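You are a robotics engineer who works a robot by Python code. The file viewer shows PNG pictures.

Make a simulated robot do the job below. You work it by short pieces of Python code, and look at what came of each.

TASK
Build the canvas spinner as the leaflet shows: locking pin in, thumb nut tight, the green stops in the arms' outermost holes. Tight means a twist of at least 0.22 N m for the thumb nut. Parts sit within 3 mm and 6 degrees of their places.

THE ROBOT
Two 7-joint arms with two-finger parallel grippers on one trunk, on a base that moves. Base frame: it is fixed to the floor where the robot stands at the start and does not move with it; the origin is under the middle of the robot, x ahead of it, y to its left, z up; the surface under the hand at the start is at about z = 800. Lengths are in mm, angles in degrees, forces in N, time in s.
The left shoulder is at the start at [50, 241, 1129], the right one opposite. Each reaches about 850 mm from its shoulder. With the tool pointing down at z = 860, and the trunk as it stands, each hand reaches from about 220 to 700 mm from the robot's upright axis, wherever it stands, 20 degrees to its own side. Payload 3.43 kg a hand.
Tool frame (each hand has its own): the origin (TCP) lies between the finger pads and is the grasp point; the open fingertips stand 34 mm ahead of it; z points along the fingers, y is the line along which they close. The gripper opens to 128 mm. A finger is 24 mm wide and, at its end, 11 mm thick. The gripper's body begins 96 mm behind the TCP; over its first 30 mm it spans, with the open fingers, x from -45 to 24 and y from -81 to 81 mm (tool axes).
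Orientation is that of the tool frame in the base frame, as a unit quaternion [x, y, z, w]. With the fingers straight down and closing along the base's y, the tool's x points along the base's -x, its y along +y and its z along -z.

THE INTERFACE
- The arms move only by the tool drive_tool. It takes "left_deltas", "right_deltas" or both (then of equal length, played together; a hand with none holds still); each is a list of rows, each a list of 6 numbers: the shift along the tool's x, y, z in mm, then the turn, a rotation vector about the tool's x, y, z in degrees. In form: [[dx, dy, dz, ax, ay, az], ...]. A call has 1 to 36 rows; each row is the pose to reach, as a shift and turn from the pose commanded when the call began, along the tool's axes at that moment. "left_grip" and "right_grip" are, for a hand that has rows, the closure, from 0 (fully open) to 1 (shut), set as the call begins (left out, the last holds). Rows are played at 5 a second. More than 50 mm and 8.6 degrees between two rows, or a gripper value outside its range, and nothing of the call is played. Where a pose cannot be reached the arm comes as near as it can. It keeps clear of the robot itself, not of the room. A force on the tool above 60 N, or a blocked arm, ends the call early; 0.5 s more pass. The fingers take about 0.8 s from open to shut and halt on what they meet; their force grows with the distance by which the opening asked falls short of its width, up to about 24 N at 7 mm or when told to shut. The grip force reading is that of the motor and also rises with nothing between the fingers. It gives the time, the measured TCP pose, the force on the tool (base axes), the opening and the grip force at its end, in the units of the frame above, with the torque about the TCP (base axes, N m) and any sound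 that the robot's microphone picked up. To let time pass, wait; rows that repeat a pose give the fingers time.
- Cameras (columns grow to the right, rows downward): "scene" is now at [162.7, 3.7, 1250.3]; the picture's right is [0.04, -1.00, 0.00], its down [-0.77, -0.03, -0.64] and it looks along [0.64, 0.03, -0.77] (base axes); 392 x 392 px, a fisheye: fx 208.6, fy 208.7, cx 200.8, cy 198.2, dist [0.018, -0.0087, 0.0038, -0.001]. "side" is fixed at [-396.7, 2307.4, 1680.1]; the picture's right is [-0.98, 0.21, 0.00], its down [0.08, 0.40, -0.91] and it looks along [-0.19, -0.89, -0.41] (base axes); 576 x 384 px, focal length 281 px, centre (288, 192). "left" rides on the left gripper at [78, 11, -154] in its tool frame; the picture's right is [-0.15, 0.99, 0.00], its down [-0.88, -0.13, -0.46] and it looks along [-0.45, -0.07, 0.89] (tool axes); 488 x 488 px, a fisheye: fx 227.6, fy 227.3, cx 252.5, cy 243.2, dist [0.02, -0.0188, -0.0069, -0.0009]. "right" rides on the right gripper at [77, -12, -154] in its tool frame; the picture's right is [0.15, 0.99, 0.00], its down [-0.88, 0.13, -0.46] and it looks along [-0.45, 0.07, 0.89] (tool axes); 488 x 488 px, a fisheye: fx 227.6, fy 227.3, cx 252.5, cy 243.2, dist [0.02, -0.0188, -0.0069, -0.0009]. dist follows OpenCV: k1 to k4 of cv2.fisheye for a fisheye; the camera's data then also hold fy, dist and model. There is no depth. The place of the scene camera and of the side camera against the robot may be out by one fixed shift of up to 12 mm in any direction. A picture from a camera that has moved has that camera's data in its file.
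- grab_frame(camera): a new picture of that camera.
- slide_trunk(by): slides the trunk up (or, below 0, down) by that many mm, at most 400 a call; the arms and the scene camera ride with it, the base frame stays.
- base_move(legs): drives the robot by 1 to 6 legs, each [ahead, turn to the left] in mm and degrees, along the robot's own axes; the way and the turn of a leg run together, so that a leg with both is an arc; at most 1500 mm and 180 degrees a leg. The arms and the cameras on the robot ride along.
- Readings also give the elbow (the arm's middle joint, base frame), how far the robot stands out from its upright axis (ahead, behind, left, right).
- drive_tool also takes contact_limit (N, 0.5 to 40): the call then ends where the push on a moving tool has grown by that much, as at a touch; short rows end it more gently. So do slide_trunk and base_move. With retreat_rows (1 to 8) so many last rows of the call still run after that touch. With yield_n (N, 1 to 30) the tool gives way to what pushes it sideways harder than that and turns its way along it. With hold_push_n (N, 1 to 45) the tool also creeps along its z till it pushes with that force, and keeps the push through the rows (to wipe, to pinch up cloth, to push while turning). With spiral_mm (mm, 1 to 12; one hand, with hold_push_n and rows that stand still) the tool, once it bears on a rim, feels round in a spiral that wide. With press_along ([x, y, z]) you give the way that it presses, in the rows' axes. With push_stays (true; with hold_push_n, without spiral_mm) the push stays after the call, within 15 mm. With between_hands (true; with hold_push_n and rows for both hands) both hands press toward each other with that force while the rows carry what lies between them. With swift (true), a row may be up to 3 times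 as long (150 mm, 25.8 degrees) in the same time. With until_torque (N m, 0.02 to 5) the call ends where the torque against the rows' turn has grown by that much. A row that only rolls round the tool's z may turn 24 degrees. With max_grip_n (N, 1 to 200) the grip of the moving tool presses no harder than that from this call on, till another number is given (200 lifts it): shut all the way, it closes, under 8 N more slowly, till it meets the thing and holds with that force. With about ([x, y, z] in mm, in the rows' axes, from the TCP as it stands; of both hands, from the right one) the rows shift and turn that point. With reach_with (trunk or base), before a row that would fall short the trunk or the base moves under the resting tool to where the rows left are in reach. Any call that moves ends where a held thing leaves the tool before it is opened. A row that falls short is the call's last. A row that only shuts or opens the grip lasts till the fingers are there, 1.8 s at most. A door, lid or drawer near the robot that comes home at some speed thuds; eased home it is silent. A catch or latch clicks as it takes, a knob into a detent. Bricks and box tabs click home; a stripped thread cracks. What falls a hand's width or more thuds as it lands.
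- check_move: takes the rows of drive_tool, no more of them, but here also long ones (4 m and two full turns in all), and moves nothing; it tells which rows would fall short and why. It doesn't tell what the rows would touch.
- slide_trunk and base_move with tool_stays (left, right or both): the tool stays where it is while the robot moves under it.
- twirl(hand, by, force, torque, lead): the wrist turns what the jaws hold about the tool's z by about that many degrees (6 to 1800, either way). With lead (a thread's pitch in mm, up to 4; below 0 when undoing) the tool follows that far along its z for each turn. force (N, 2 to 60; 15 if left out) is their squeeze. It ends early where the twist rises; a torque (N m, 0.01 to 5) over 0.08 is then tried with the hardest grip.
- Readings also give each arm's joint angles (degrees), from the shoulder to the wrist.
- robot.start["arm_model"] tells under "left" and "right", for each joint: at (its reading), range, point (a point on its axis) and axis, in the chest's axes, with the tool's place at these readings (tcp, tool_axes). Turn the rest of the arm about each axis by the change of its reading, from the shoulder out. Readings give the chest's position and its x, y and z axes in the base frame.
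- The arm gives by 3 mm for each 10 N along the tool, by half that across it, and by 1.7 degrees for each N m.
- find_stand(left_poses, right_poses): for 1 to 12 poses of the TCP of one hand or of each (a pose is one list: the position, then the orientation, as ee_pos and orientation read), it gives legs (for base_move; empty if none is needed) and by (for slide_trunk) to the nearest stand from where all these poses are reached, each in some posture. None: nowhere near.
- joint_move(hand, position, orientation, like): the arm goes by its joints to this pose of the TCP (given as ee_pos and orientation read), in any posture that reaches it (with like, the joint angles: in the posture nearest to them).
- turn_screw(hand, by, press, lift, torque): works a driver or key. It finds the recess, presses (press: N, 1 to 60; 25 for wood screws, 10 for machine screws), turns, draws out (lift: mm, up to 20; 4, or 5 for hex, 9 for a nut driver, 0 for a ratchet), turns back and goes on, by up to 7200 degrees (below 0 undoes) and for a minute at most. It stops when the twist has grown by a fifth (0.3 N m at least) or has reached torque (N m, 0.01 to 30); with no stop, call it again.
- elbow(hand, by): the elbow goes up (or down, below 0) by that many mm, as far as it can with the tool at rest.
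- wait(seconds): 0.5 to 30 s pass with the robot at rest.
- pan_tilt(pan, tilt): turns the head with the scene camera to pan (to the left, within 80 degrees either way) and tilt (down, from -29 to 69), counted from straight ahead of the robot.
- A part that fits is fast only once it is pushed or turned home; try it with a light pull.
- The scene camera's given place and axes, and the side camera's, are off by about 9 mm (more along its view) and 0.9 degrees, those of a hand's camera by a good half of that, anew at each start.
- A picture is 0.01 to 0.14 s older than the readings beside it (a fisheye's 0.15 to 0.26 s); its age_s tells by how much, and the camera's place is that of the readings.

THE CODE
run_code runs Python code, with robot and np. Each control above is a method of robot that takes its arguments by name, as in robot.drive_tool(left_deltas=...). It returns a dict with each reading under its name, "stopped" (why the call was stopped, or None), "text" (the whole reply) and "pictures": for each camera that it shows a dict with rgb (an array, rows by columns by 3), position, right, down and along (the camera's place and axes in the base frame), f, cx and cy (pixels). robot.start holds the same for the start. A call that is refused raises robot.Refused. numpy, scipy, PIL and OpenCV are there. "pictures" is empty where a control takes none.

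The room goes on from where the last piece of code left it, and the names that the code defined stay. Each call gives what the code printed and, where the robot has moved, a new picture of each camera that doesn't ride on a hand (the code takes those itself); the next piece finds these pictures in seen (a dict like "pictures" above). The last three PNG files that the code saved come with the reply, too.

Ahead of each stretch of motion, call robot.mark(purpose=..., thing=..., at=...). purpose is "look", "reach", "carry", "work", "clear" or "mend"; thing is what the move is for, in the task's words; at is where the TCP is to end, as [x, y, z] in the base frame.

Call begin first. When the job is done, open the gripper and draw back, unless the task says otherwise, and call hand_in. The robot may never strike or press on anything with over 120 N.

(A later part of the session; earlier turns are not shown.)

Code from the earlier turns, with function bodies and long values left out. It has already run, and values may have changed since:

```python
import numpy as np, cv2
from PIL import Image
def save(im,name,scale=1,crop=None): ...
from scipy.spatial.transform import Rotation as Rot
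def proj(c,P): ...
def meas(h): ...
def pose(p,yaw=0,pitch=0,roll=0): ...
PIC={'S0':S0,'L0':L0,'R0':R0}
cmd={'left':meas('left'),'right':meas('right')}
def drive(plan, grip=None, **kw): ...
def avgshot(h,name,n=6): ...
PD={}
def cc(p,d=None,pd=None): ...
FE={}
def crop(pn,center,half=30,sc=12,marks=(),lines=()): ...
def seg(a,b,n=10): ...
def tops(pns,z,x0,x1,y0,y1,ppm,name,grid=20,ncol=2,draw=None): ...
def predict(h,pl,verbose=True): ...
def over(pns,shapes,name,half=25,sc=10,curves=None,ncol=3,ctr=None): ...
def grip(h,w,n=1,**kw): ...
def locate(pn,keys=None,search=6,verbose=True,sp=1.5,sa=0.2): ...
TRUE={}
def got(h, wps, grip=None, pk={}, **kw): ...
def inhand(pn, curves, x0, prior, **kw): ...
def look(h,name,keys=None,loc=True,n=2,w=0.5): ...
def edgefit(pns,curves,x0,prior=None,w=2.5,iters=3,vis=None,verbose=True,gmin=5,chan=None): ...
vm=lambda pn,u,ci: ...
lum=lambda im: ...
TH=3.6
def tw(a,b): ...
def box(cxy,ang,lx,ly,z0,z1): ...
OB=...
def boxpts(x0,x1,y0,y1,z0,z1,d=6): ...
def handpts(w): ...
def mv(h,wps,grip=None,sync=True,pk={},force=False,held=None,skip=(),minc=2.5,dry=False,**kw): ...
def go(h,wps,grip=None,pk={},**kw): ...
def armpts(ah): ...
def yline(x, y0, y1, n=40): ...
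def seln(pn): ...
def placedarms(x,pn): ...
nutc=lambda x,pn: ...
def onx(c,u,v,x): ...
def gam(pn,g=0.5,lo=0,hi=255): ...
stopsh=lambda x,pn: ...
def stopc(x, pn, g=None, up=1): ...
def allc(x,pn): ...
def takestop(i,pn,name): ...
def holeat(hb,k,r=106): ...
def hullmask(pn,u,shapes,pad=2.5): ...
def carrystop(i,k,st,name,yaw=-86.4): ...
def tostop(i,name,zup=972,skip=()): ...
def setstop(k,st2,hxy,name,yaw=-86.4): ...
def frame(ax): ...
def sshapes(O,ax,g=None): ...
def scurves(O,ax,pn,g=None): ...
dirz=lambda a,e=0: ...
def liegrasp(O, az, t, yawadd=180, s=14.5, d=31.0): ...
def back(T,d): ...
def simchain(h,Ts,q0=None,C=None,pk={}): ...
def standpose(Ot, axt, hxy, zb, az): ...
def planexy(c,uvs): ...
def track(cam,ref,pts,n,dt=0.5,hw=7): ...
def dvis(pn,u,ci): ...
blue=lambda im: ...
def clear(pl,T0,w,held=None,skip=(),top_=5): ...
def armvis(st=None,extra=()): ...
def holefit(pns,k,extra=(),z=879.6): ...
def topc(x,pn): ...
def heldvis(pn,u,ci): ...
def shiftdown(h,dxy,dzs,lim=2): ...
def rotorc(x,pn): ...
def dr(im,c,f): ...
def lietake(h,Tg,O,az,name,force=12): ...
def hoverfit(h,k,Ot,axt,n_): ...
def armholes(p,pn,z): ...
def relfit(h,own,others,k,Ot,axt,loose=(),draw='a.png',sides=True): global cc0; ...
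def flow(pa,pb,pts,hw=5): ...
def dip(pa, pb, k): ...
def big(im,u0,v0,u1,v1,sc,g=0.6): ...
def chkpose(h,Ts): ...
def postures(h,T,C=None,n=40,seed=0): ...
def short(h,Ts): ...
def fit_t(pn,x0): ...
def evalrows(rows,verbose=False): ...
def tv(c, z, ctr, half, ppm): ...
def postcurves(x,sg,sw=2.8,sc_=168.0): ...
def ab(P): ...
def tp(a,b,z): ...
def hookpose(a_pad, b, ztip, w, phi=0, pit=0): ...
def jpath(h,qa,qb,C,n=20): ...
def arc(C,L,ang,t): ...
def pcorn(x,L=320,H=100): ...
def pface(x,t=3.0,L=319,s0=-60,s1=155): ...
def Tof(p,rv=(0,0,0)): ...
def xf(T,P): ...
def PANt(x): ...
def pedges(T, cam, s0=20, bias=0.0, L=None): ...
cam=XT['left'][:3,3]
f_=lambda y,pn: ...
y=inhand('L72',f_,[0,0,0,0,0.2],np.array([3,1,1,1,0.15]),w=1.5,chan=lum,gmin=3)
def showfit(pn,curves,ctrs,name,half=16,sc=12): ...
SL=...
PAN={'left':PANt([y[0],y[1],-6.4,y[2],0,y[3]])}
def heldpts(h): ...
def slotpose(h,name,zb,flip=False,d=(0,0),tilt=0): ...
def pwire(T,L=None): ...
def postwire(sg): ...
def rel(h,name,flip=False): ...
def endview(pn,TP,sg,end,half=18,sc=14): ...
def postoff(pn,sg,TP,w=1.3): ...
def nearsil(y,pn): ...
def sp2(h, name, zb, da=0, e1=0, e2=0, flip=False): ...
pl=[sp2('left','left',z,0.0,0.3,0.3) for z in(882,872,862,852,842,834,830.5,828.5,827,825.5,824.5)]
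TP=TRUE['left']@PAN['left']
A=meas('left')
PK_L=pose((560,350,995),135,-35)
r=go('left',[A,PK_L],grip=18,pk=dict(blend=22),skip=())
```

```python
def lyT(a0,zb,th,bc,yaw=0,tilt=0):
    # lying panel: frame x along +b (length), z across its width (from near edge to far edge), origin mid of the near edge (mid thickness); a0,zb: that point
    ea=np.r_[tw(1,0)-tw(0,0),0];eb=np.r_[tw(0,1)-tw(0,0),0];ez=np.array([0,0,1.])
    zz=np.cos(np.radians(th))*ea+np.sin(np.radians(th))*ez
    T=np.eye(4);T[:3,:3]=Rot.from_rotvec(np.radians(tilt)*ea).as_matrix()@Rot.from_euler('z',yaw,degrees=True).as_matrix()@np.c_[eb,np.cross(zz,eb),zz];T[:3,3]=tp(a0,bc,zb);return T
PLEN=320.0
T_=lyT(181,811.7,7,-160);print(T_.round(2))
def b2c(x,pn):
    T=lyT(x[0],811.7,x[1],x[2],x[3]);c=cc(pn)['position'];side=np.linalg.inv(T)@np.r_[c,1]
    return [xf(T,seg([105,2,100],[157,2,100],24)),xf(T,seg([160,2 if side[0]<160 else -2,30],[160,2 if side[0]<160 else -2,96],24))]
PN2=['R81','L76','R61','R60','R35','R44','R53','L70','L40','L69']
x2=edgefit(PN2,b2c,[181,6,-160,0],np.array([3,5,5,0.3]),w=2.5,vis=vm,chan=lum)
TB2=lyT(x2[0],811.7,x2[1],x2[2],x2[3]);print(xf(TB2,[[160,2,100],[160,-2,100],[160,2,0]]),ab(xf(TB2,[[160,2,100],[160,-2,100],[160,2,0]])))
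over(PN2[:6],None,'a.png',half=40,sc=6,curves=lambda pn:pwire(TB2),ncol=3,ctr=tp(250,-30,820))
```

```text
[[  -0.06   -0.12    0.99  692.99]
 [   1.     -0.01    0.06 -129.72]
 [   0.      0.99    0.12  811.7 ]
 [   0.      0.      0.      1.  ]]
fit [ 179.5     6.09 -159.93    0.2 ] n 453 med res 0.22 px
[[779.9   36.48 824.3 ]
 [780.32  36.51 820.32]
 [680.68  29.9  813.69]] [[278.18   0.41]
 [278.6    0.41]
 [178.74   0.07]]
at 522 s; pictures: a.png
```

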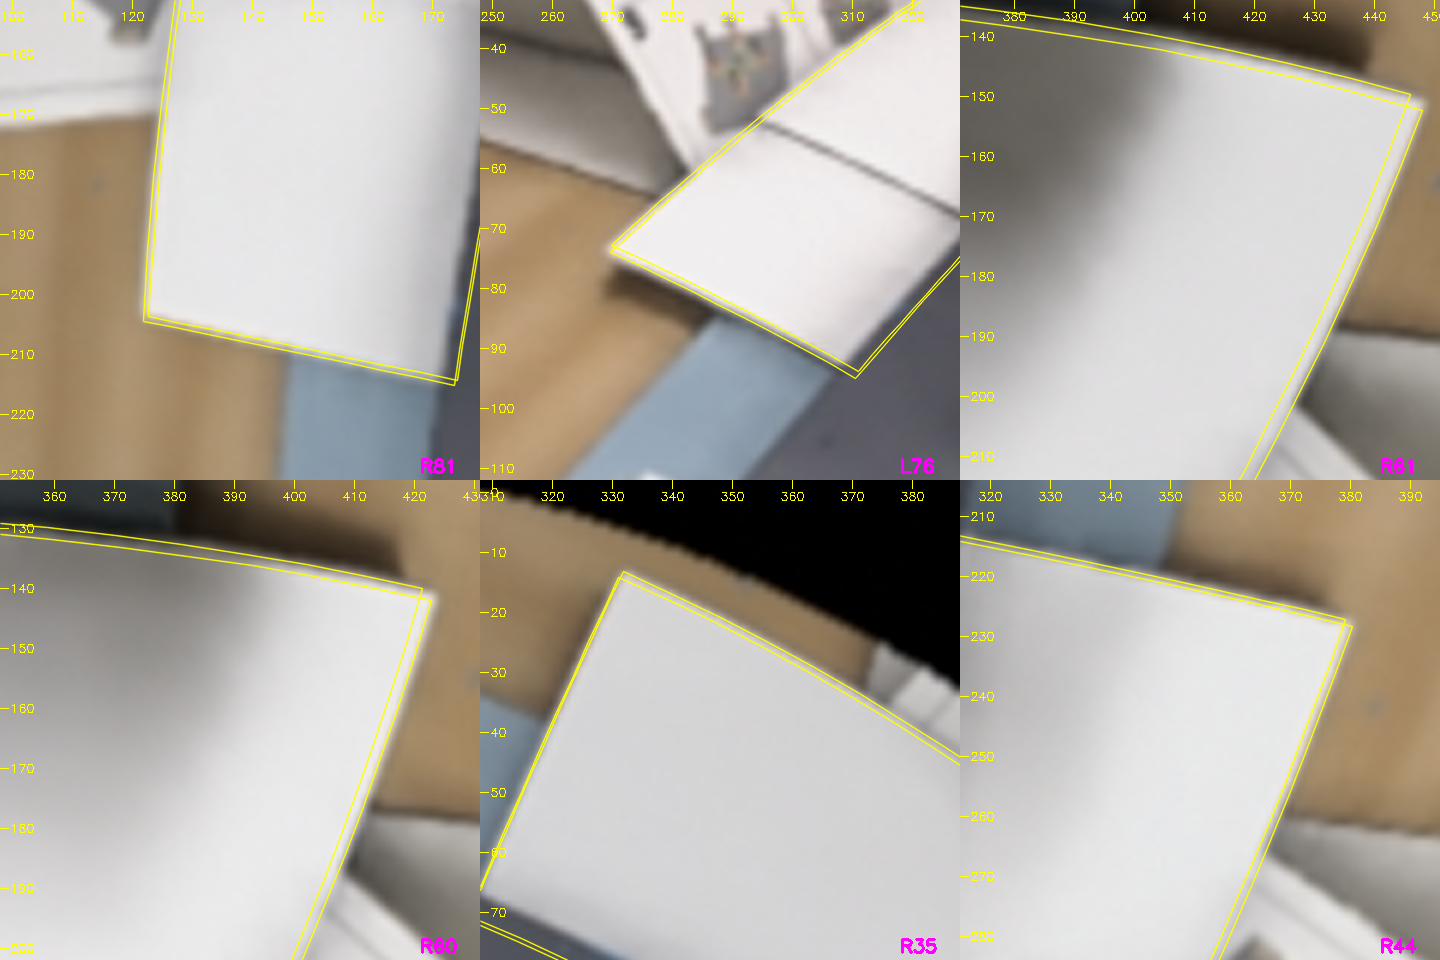

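```python
YF=TH+90
OB['leaflet'][0][:3,3]+=0
D0=pose(tp(220,-268,872),YF)
W=[pose(tp(205,-240,985),YF+3),pose(tp(220,-268,925),YF),D0]
simchain('right',[meas('right')]+W)
robot.mark(purpose='mend',thing='upper fallen white panel',at=list(map(float,tp(220,-268,859))))
r=go('right',W,pk=dict(blend=45))
if r:
    look('right','R82');save(PIC['R82'],'a.png',2)
```

```text
-> [ 722. -208.  985.] q [  94.   62.  -76.   67.   84. -107.  -74.] elbow [ 448. -299. 1136.] err 0.0 margin 5
  -> [ 739. -235.  925.] q [ 87.  62. -77.  61.  84. -99. -77.] elbow [ 448. -299. 1118.] err 0.0 margin 10
  -> [ 739. -235.  872.] q [ 81.  63. -78.  62.  85. -92. -77.] elbow [ 446. -301. 1101.] err 0.2 margin 18
 pred right end q [ 81.  63. -78.  62.  85. -92. -77.] elbow [ 445. -301. 1101.] min margin 5 max err 0.2 min wall gap 230 rows 10
 clearance: table 26@0.98, leaflet 60@0.98, post+1-1 63@0.54, pstop3 69@0.00, plate 82@0.98
t=525.0 stopped=None
 right pos [736.1, -236.2, 871.8] F [-0.5, 0.1, 0.2] Tq [-0.01, -0.01, -0.03] open 0.1 gf 0.0 q [80.6, 63.4, -78.0, 62.6, 84.6, -91.1, -77.0] elbow [441.8, -303.5, 1105.3]
 right joints allow a turn about the tool's z of: [250.0, -90.0]
 wait: F [-0.3, 0.4, 0.0] Tq [0.04, 0.01, 0.03] open 0.1 gf 0.1 []
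R82 n 3 med 0.06 max 0.11 delta [ 0.16  0.03 -0.2  -0.01  0.03 -0.  ] true-read at tip [-0.27 -0.09  0.21]
 true [ 736.17 -237.14  870.83] ypr [93.86 -0.05 -0.13] read [ 736.  -236.3  871.7]
at 526 s; pictures: scene, side, a.png
```

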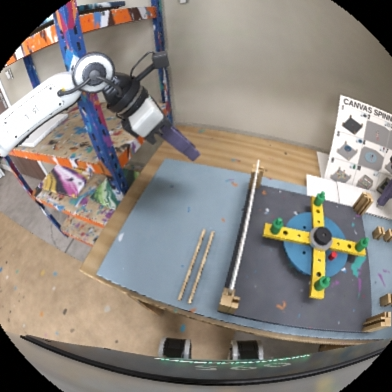

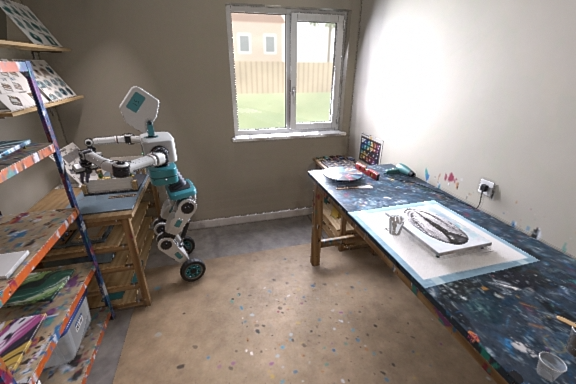

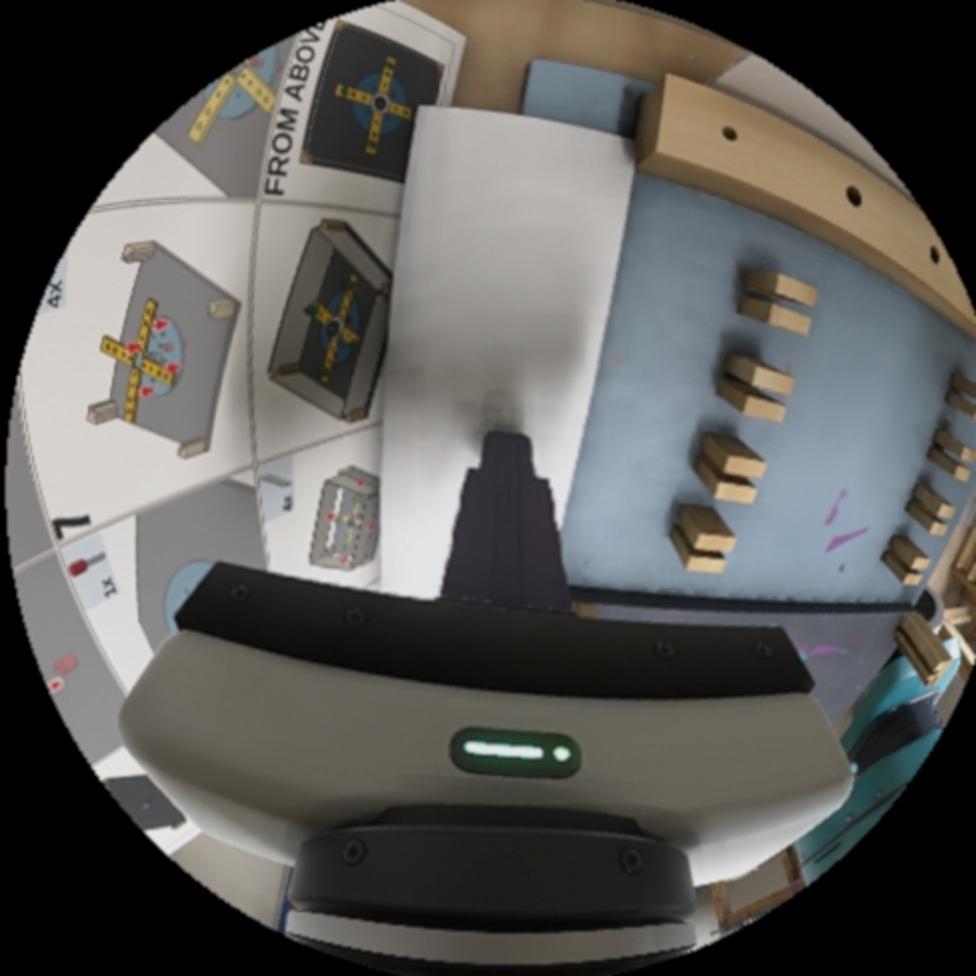

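```python
def b1c(x,pn):
    T=lyT(x[0],x[4],x[1],x[2],x[3])
    if pn=='R82': return [xf(T,seg([-155,2,100],[-20,2,100],40)),xf(T,seg([-160,2,4],[-160,2,96],24)),xf(T,seg([-140,2,0],[-10,2,0],40))]
    if pn=='R81': return [xf(T,seg([-60,2,100],[150,2,100],40)),xf(T,seg([-60,2,0],[50,2,0],30))]
    return [xf(T,seg([60,2,100],[150,2,100],20))]
x1=edgefit(['R82','R81','L76','R61'],b1c,[181,6,-270,0,815.7],np.array([3,5,5,0.5,0.7]),w=3,vis=vm,chan=lum,gmin=3)
TB1=lyT(x1[0],x1[4],x1[1],x1[2],x1[3]);Q=xf(TB1,[[160,2,100],[160,2,0],[-160,2,100],[-160,2,0]]);print(np.c_[ab(Q),Q[:,2]])
over(['R82','R81'],None,'a.png',half=130,sc=3,curves=lambda pn:pwire(TB1),ncol=2,ctr=tp(230,-300,820))
print(ab(TRUE['right'][:3,3]))
cmd['right']=meas('right');pl=[]
for dz in(4,7,9,11,13,15):
    A=cmd['right'].copy();A[2,3]-=dz;pl.append(A)
r=drive({'right':pl},contact_limit=2.0)
```

```text
fit [ 179.94    5.   -268.19    0.01  815.14] n 213 med res 0.18 px
[[ 279.36 -108.17  825.84]
 [ 179.74 -108.19  817.13]
 [ 279.41 -428.17  825.84]
 [ 179.79 -428.19  817.13]]
[ 217.35 -269.92]
 [right off target by 2.3 mm 0.0 deg]
t=527.4 stopped=stopped in row 6 (right hand): the force on the tool changed by as much as was asked; the commanded pose now lies on the row's line, as far along as the tool got
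 right pos [737.5, -235.7, 858.3] F [-0.3, -0.4, 0.3] Tq [0.02, -0.03, -0.01] open 0.1 gf 0.0 q [79.0, 63.0, -78.0, 62.1, 84.6, -89.4, -77.1] elbow [445.2, -304.0, 1098.1]
 right joints allow a turn about the tool's z of: [250.0, -90.0]
 stopped in row 6 (right hand): the force on the tool changed by as much as was asked; the commanded pose now lies on the row's line, as far along as the tool got
at 527 s; pictures: scene, side, a.png
```

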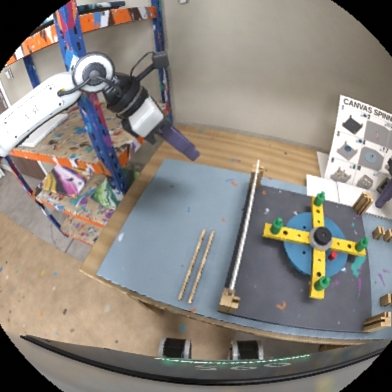

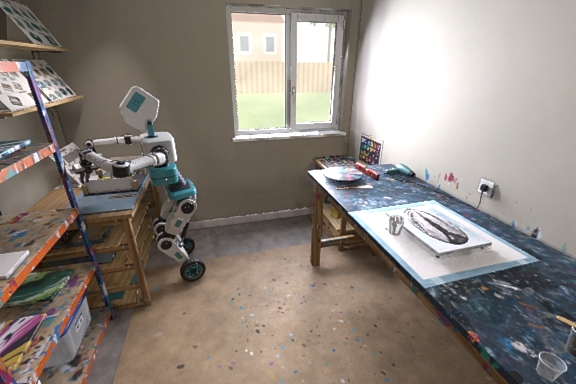

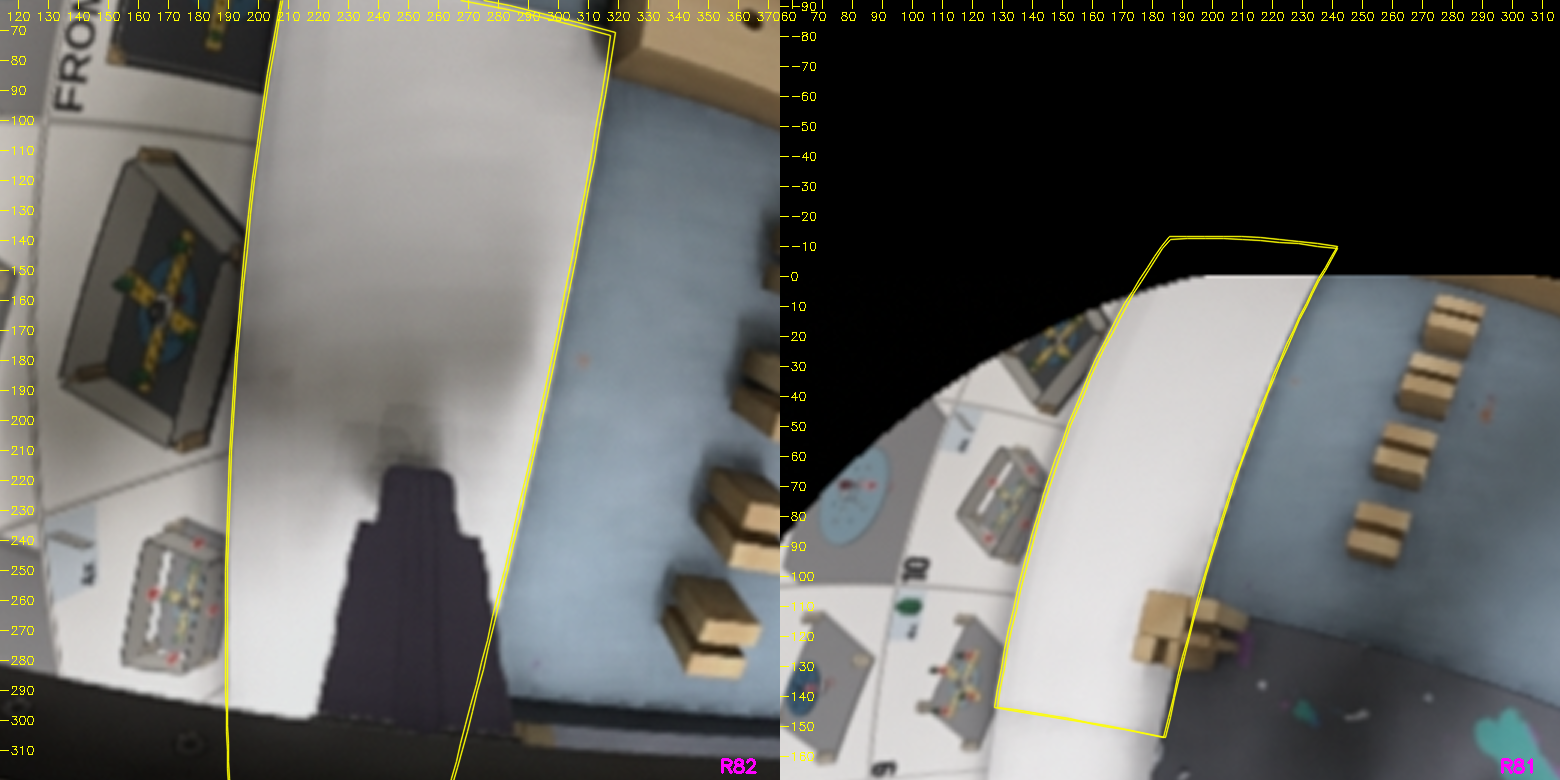

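```python
eb=np.r_[tw(0,1)-tw(0,0),0];ea=np.r_[tw(1,0)-tw(0,0),0]
def shifted(T,da=0,db=0,dz=0):
    A=T.copy();A[:3,3]+=da*ea+db*eb+[0,0,dz];return A
cmd['right']=meas('right');T0=cmd['right'].copy()
pl=[shifted(T0,0,d) for d in(0,0,3,10,22,36,50,62,68,70)]
print(chkpose('right',pl))
r=drive({'right':pl},hold_push_n=4.0)
look('right','R83');avgshot('left','L77',3);PD['L77']=PD['L76']
TBx=lyT(x1[0],x1[4],x1[1],x1[2]+70,x1[3])
a=crop('L77',(320,60),70,5,lines=[(proj(cc('L77'),Q),(255,0,0)) for Q in pwire(TBx)+pwire(TB2)])
b=crop('R83',(255,170),175,2,lines=[(proj(cc('R83'),Q),(255,0,0)) for Q in pwire(TBx)])
Image.fromarray(np.hstack([a,b])).save('a.png')
```

```text
every row is in reach
 [right off target by 5.1 mm 0.2 deg]
t=529.9 stopped=None
 right pos [733.0, -166.8, 853.3] F [0.5, -0.8, 3.7] Tq [-0.02, -0.02, -0.02] open 0.1 gf 0.1 q [78.0, 59.0, -77.1, 69.0, 83.2, -89.9, -66.3] elbow [453.9, -286.1, 1094.2]
 right joints allow a turn about the tool's z of: [240.0, -100.0]
 wait: F [1.0, -0.7, 2.9] Tq [-0.02, -0.03, 0.02] open 0.1 gf 0.1 []
R83 n 3 med 0.15 max 0.15 delta [ 0.1  -2.16 -0.5   0.13  0.03 -0.12] true-read at tip [ 0.38 -2.57 -0.72]
 true [ 733.55 -166.36  854.45] ypr [93.83 -0.05 -0.29] read [ 732.9 -166.3  853.2]
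at 531 s; pictures: scene, side, a.png
```

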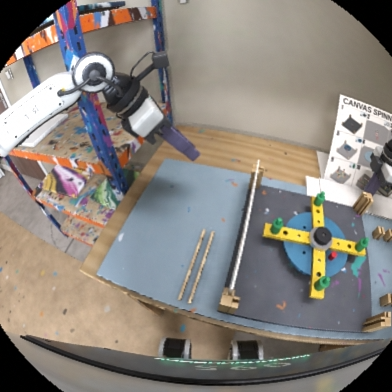

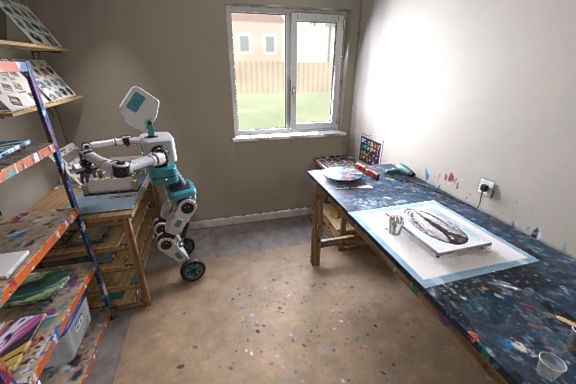

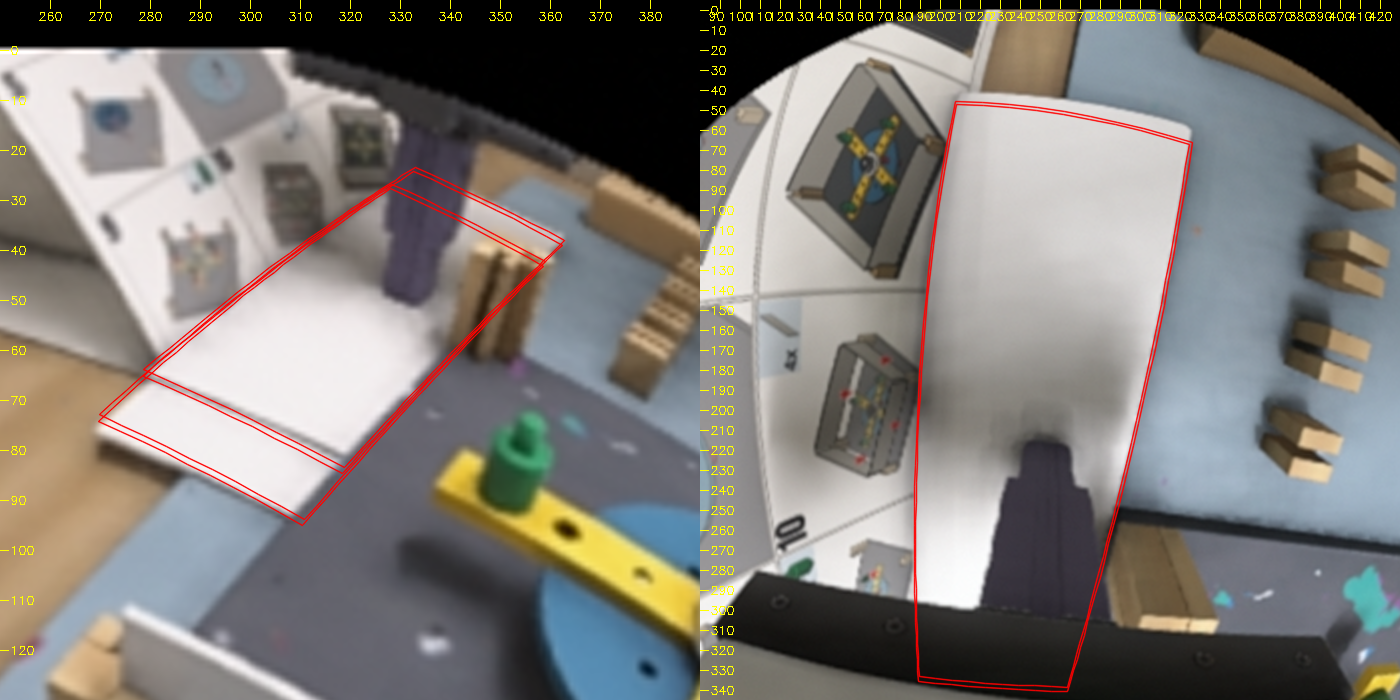

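```python
avgshot('scene','S36',6);PD['S36']=PD['S35'].copy()
def sh(pa,pb,uv,h=9):
    A=cv2.cvtColor(PIC[pa]['rgb'],cv2.COLOR_RGB2GRAY);B=cv2.cvtColor(PIC[pb]['rgb'],cv2.COLOR_RGB2GRAY)
    p0=np.array(uv,np.float32).reshape(-1,1,2);p1,st,er=cv2.calcOpticalFlowPyrLK(A,B,p0,None,winSize=(2*h+1,2*h+1),maxLevel=1);return (p1-p0).reshape(-1,2).round(2)
nm=['far stop','nut','far-left post','near-left post','mat spot','sticks','leaflet9','leaflet6','table spot']
uv=[(354,82),(407,117),(271,125),(445,257),(250,174),(333,245),(293,45),(274,17),(233,118)]
for n_,d in zip(nm,sh('L76','L77',uv)): print(n_,d)
print()
nm=['nut','near stop','near-right post','near-left post','sticks','leaflet','table corner']
uv=[(322,236),(323,283),(375,322),(228,300),(185,298),(350,125),(85,268)]
for n_,d in zip(nm,sh('S35','S36',uv)): print(n_,d)
a=crop('L76',(300,60),50,7);b=crop('L77',(300,60),50,7);Image.fromarray(np.hstack([a,b])).save('a.png')
```

```text
far stop [ 0.2  -0.26]
nut [-0.19  0.06]
far-left post [-0.18  0.23]
near-left post [-0.26  0.  ]
mat spot [-0.01  0.06]
sticks [-0.3  -0.01]
leaflet9 [-1.25 -0.1 ]
leaflet6 [-1.61 -0.26]
table spot [-0.04  0.15]

nut [-0.43  0.37]
near stop [-0.43  0.15]
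near-right post [-0.65  0.05]
near-left post [-0.08  0.07]
sticks [0.11 0.35]
leaflet [-0.53 -0.09]
table corner [0.27 0.05]
at 531 s; pictures: a.png
```

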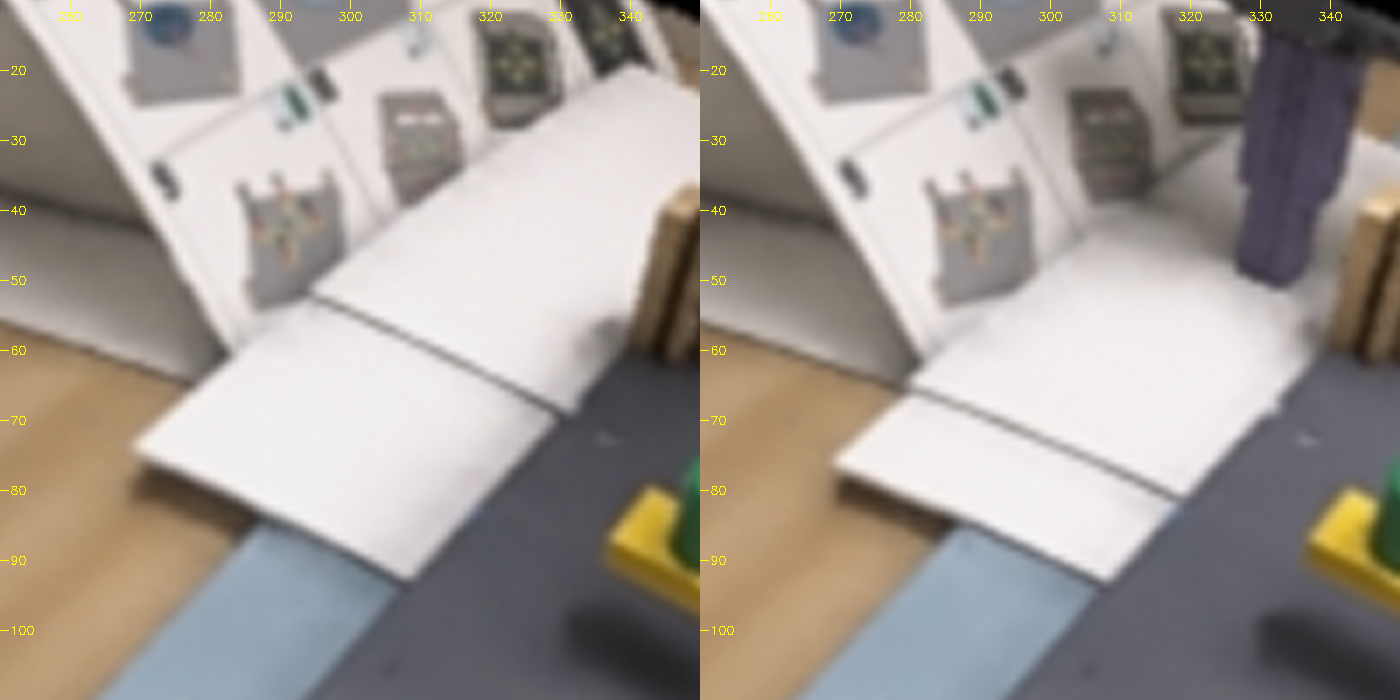

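```python
pns=['R81','L76','R53','R61','R60','R44','L73','L71','L40','L70','R35','L69']
for z in (806,):
    tops(pns[:9],z,700,900,0,200,2.2,'a.png',grid=50,ncol=3)
print([ (k,FE[k]['P'].round(1)) for k in FE if FE[k]['P'][0]>720 and FE[k]['P'][2]<815])
```

```text
[]
at 531 s; pictures: a.png
```

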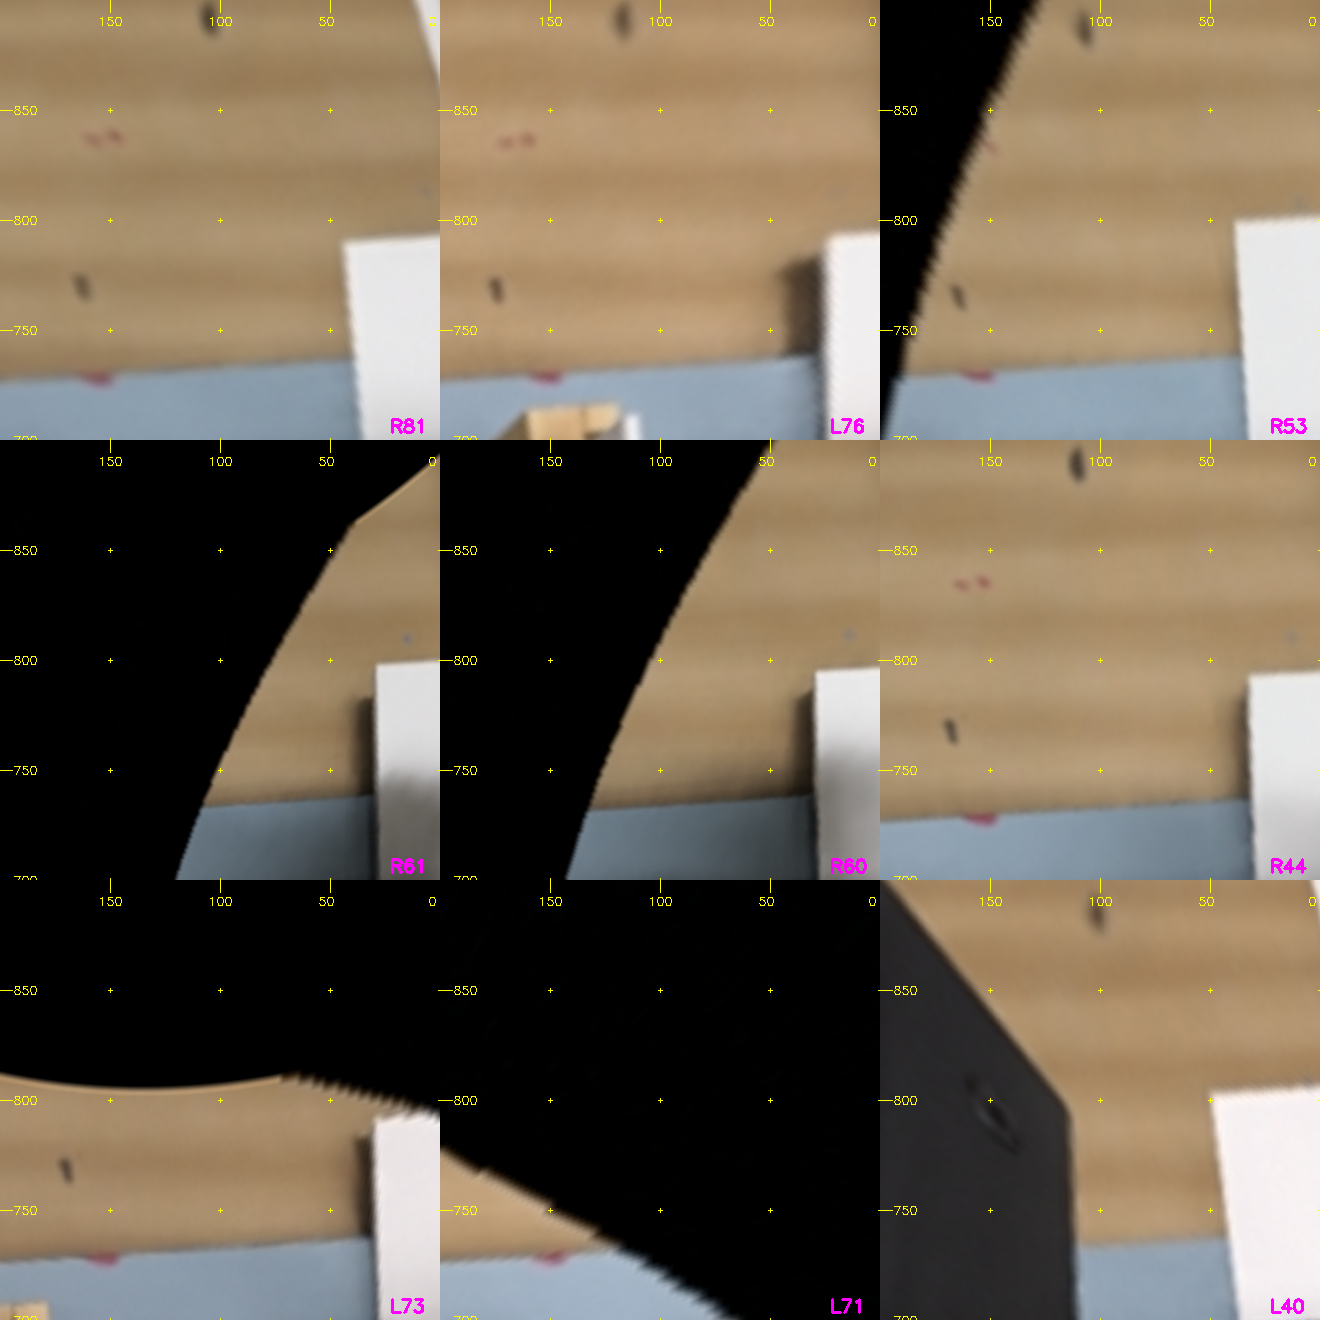

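```python
cmd['right']=meas('right');T0=cmd['right'].copy();print(ab(T0[:3,3]))
pl=[shifted(T0,0,d) for d in(3,12,28,48,70,92,114,136,156,173,185,191,193)]
print(chkpose('right',pl));predict('right',pl)
r=drive({'right':pl},hold_push_n=4.0)
look('right','R84');avgshot('left','L78',3);PD['L78']=PD['L76'];print(ab(TRUE['right'][:3,3]))
TBx=lyT(180,815.6,0,ab(TRUE['right'][:3,3])[1]-3);TB2=lyT(180,811.6,0,-160)
a=crop('L78',(280,85),70,5,lines=[(proj(cc('L78'),Q),(255,0,0)) for Q in pwire(TBx)+pwire(TB2)])
b=crop('R84',(255,170),175,2,lines=[(proj(cc('R84'),Q),(255,0,0)) for Q in pwire(TBx)])
Image.fromarray(np.hstack([a,b])).save('a.png')
```

```text
[ 218.53 -199.01]
every row is in reach
 pred right end q [ 80.  38. -79.  69.  81. -92. -45.] elbow [ 507. -185. 1083.] min margin 23 max err 0.3 min wall gap 262 rows 13
 [right off target by 0.5 mm 0.2 deg]
t=533.4 stopped=None
 right pos [720.9, 26.3, 853.7] F [1.0, -0.4, 3.3] Tq [-0.03, 0.01, 0.03] open 0.1 gf 0.1 q [78.4, 37.7, -76.0, 69.4, 78.9, -93.1, -45.5] elbow [507.0, -185.5, 1077.1]
 right joints allow a turn about the tool's z of: [220.0, -120.0]
 wait: F [0.0, -2.4, 3.5] Tq [-0.03, 0.0, -0.04] open 0.1 gf 0.1 []
R84 n 6 med 0.05 max 0.22 delta [-1.29 -1.02 -0.03  0.   -0.03 -0.02] true-read at tip [ 1.59 -0.61 -0.43]
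 true [721.71  25.45 853.46] ypr [93.91 -0.08 -0.2 ] read [720.9  26.3 853.7]
[219.41  -6.94]
at 534 s; pictures: scene, side, a.png
```

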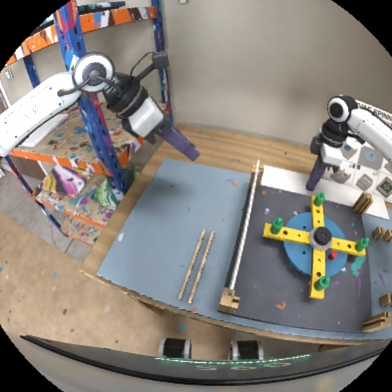

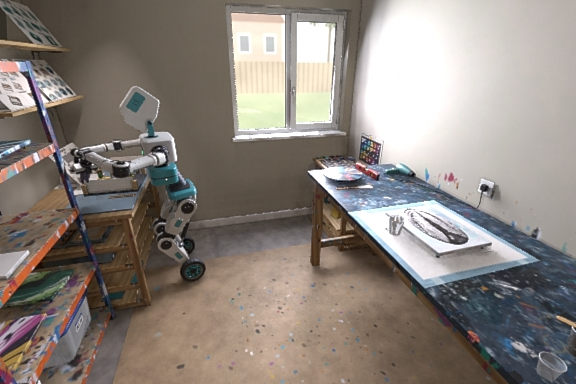

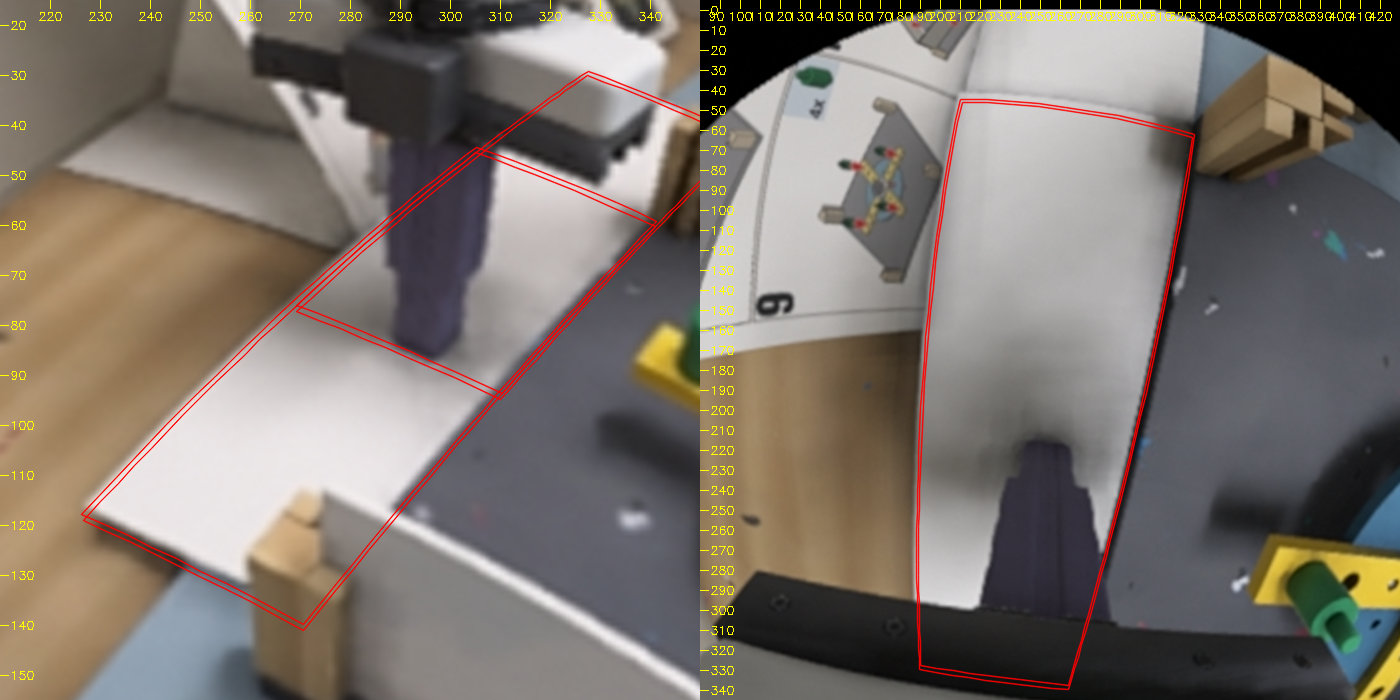

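```python
def hookpose(a_pad,b,ztip,w,phi=0):
    T=pose([0,0,0],YF);T[:3,:3]=Rot.from_rotvec(eb*np.radians(phi)).as_matrix()@T[:3,:3]
    s=np.sign(T[:3,1]@ea);T[:3,3]=tp(a_pad,b,ztip)-T[:3,:3]@[0,s*w/2,36.5];return T
def b1d(x,pn):
    T=lyT(x[0],815.6,0,x[1],x[2])
    if pn[0]=='R': return [xf(T,seg([-60,2,100],[40,2,100],40)),xf(T,seg([-150,2,0],[0,2,0],40))]
    return [xf(T,seg([20,2,100],[150,2,100],30)),xf(T,seg([160,-2,50],[160,-2,96],16))]
x1=edgefit(['R84','L78'],b1d,[181,-11,0],np.array([3,5,1]),w=2.5,vis=vm,chan=lum,gmin=3)
H1=hookpose(x1[0]+100+6,25,826,84,8);H0=hookpose(x1[0]+100+6,25,809,84,8)
print(chkpose('right',[H1,H0]));simchain('right',[meas('right'),H1,H0])
robot.mark(purpose='mend',thing='upper fallen white panel',at=list(map(float,H0[:3,3])))
cmd['right']=meas('right');r=drive({'right':[shifted(cmd['right'],2,2,14)]})
TRUE['right']=shifted(TRUE['right'],2,2,14)
r=got('right',[shifted(H1,-8,-8,4),H1],grip=84,skip=('table',),pk=dict(step=18,astep=4))
if r:
    look('right','R85');save(PIC['R85'],'a.png',2);avgshot('left','L79',3);PD['L79']=PD['L76'];save(PIC['L79'],'b.png',5,(200,10,380,160))
```

```text
fit [181.61 -15.16   0.06] n 129 med res 0.08 px
every row is in reach
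  -> [751.  59. 868.] q [ 84.  19. -77.  34.  81. -99. -61.] elbow [ 521.  -83. 1098.] err 0.2 margin 16
  -> [751.  59. 851.] q [ 83.  19. -77.  33.  81. -97. -61.] elbow [ 520.  -82. 1090.] err 0.3 margin 18
t=534.6 stopped=None
 right pos [721.7, 31.4, 866.0] F [-0.2, 0.1, -1.3] Tq [0.02, 0.01, 0.0] open 0.1 gf 0.1 q [79.7, 36.9, -75.5, 68.4, 79.2, -94.4, -45.8] elbow [510.1, -180.5, 1081.4]
 right joints allow a turn about the tool's z of: [220.0, -120.0]
 pred right end q [ 84.  19. -77.  34.  81. -99. -61.] elbow [ 521.  -84. 1097.] min margin 16 max err 0.0 min wall gap 376 rows 4
 clearance: plate 6@0.00, armFar 37@0.00, pstop0 50@0.00, leaflet 54@0.00, disc 84@0.00
 [right off target by 4.1 mm 0.3 deg]
t=536.2 stopped=None
 right pos [753.7, 61.6, 865.5] F [-0.4, 0.6, 0.2] Tq [0.04, 0.02, 0.01] open 83.6 gf 0.0 q [83.8, 18.0, -76.3, 32.3, 80.8, -98.7, -61.5] elbow [520.3, -77.7, 1098.1]
 right joints allow a turn about the tool's z of: [230.0, -110.0]
 wait: F [-1.2, 0.5, -0.2] Tq [-0.02, 0.01, 0.04] open 83.6 gf 0.0 []
R85 n 6 med 0.11 max 0.16 delta [-0.34 -2.31 -0.79  0.03 -0.01 -0.07] true-read at tip [ 0.85 -2.4  -0.49]
 true [754.25  59.86 865.5 ] ypr [93.49 -0.1   8.21] read [753.7  61.8 865.7]
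at 537 s; pictures: scene, side, a.png, b.png
```

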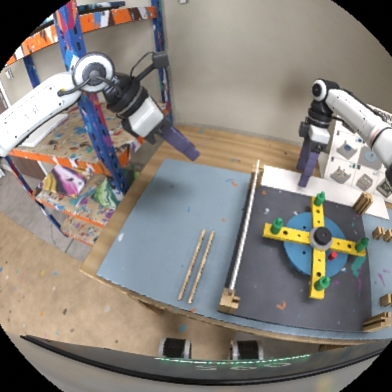

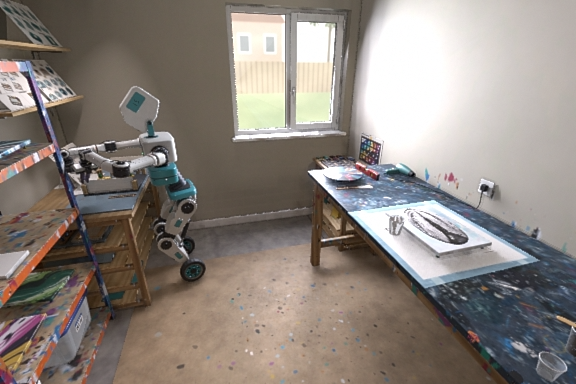

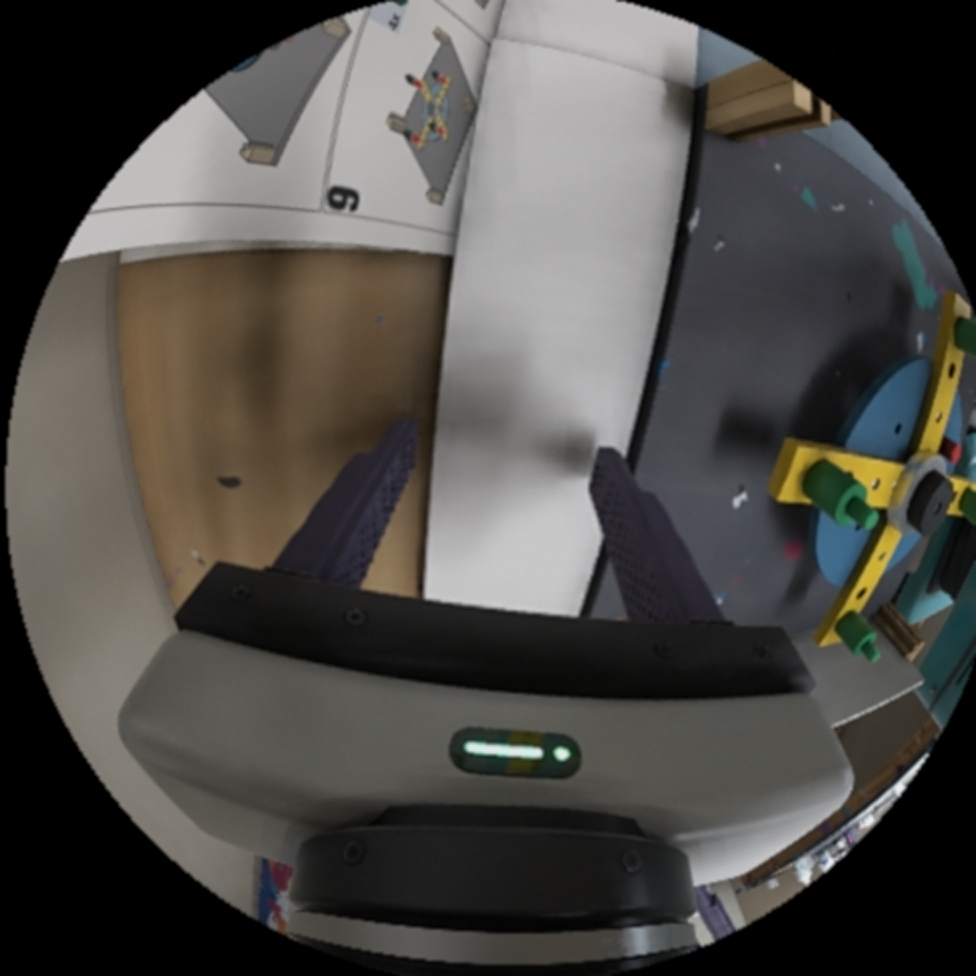

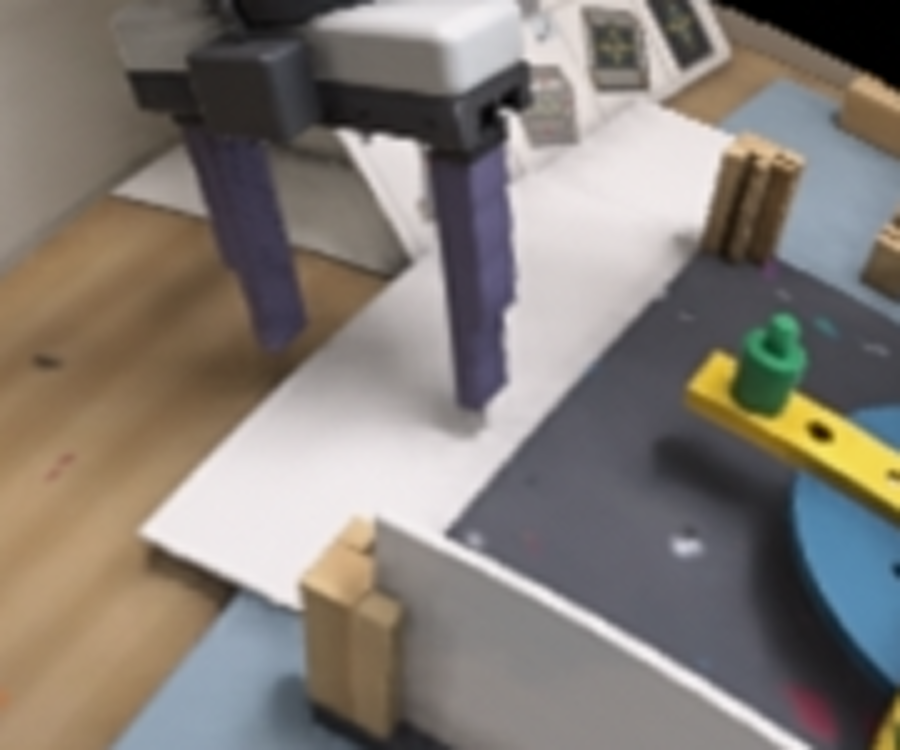

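```python
def b1e(x,pn):
    T=lyT(x[0],x[3],x[4],x[1],x[2])
    if pn=='R85': return [xf(T,seg([-40,2,100],[100,2,100],50)),xf(T,seg([-120,2,0],[10,2,0],40)),xf(T,seg([-160,2,10],[-160,2,90],20))]
    return [xf(T,seg([50,2,100],[150,2,100],30)),xf(T,seg([160,-2,50],[160,-2,96],16))]
x1=edgefit(['R85','L79'],b1e,[181.6,-15,0,815.6,0],np.array([3,5,1,0.5,0.5]),w=2.5,vis=vm,chan=lum,gmin=3)
TB1=lyT(x1[0],x1[3],x1[4],x1[1],x1[2]);Q=xf(TB1,[[40,2,100],[40,2,0],[160,2,100],[-160,2,100]]);print(np.c_[ab(Q),Q[:,2]])
def tips(T,w):
    s=np.sign(T[:3,1]@ea);Q=xf(T,[[0,s*w/2,36.5],[0,-s*w/2,36.5],[0,-s*(w/2+11),36.5]]);return np.c_[ab(Q),Q[:,2]].round(1)
print(tips(TRUE['right'],83.6))
c=cc('R85');Image.fromarray(crop('R85',(255,170),170,3,lines=[(proj(c,Q),(255,0,0)) for Q in pwire(TB1)])).save('a.png')
```

```text
fit [182.08 -13.54  -0.06 815.93  -0.68] n 159 med res 0.07 px
[[ 282.14   26.35  816.74]
 [ 182.14   26.46  817.93]
 [ 282.27  146.35  816.74]
 [ 281.92 -173.65  816.74]]
[[290.2  25.2 823.4]
 [207.5  25.4 835.3]
 [196.6  25.4 836.9]]
at 537 s; pictures: a.png
```

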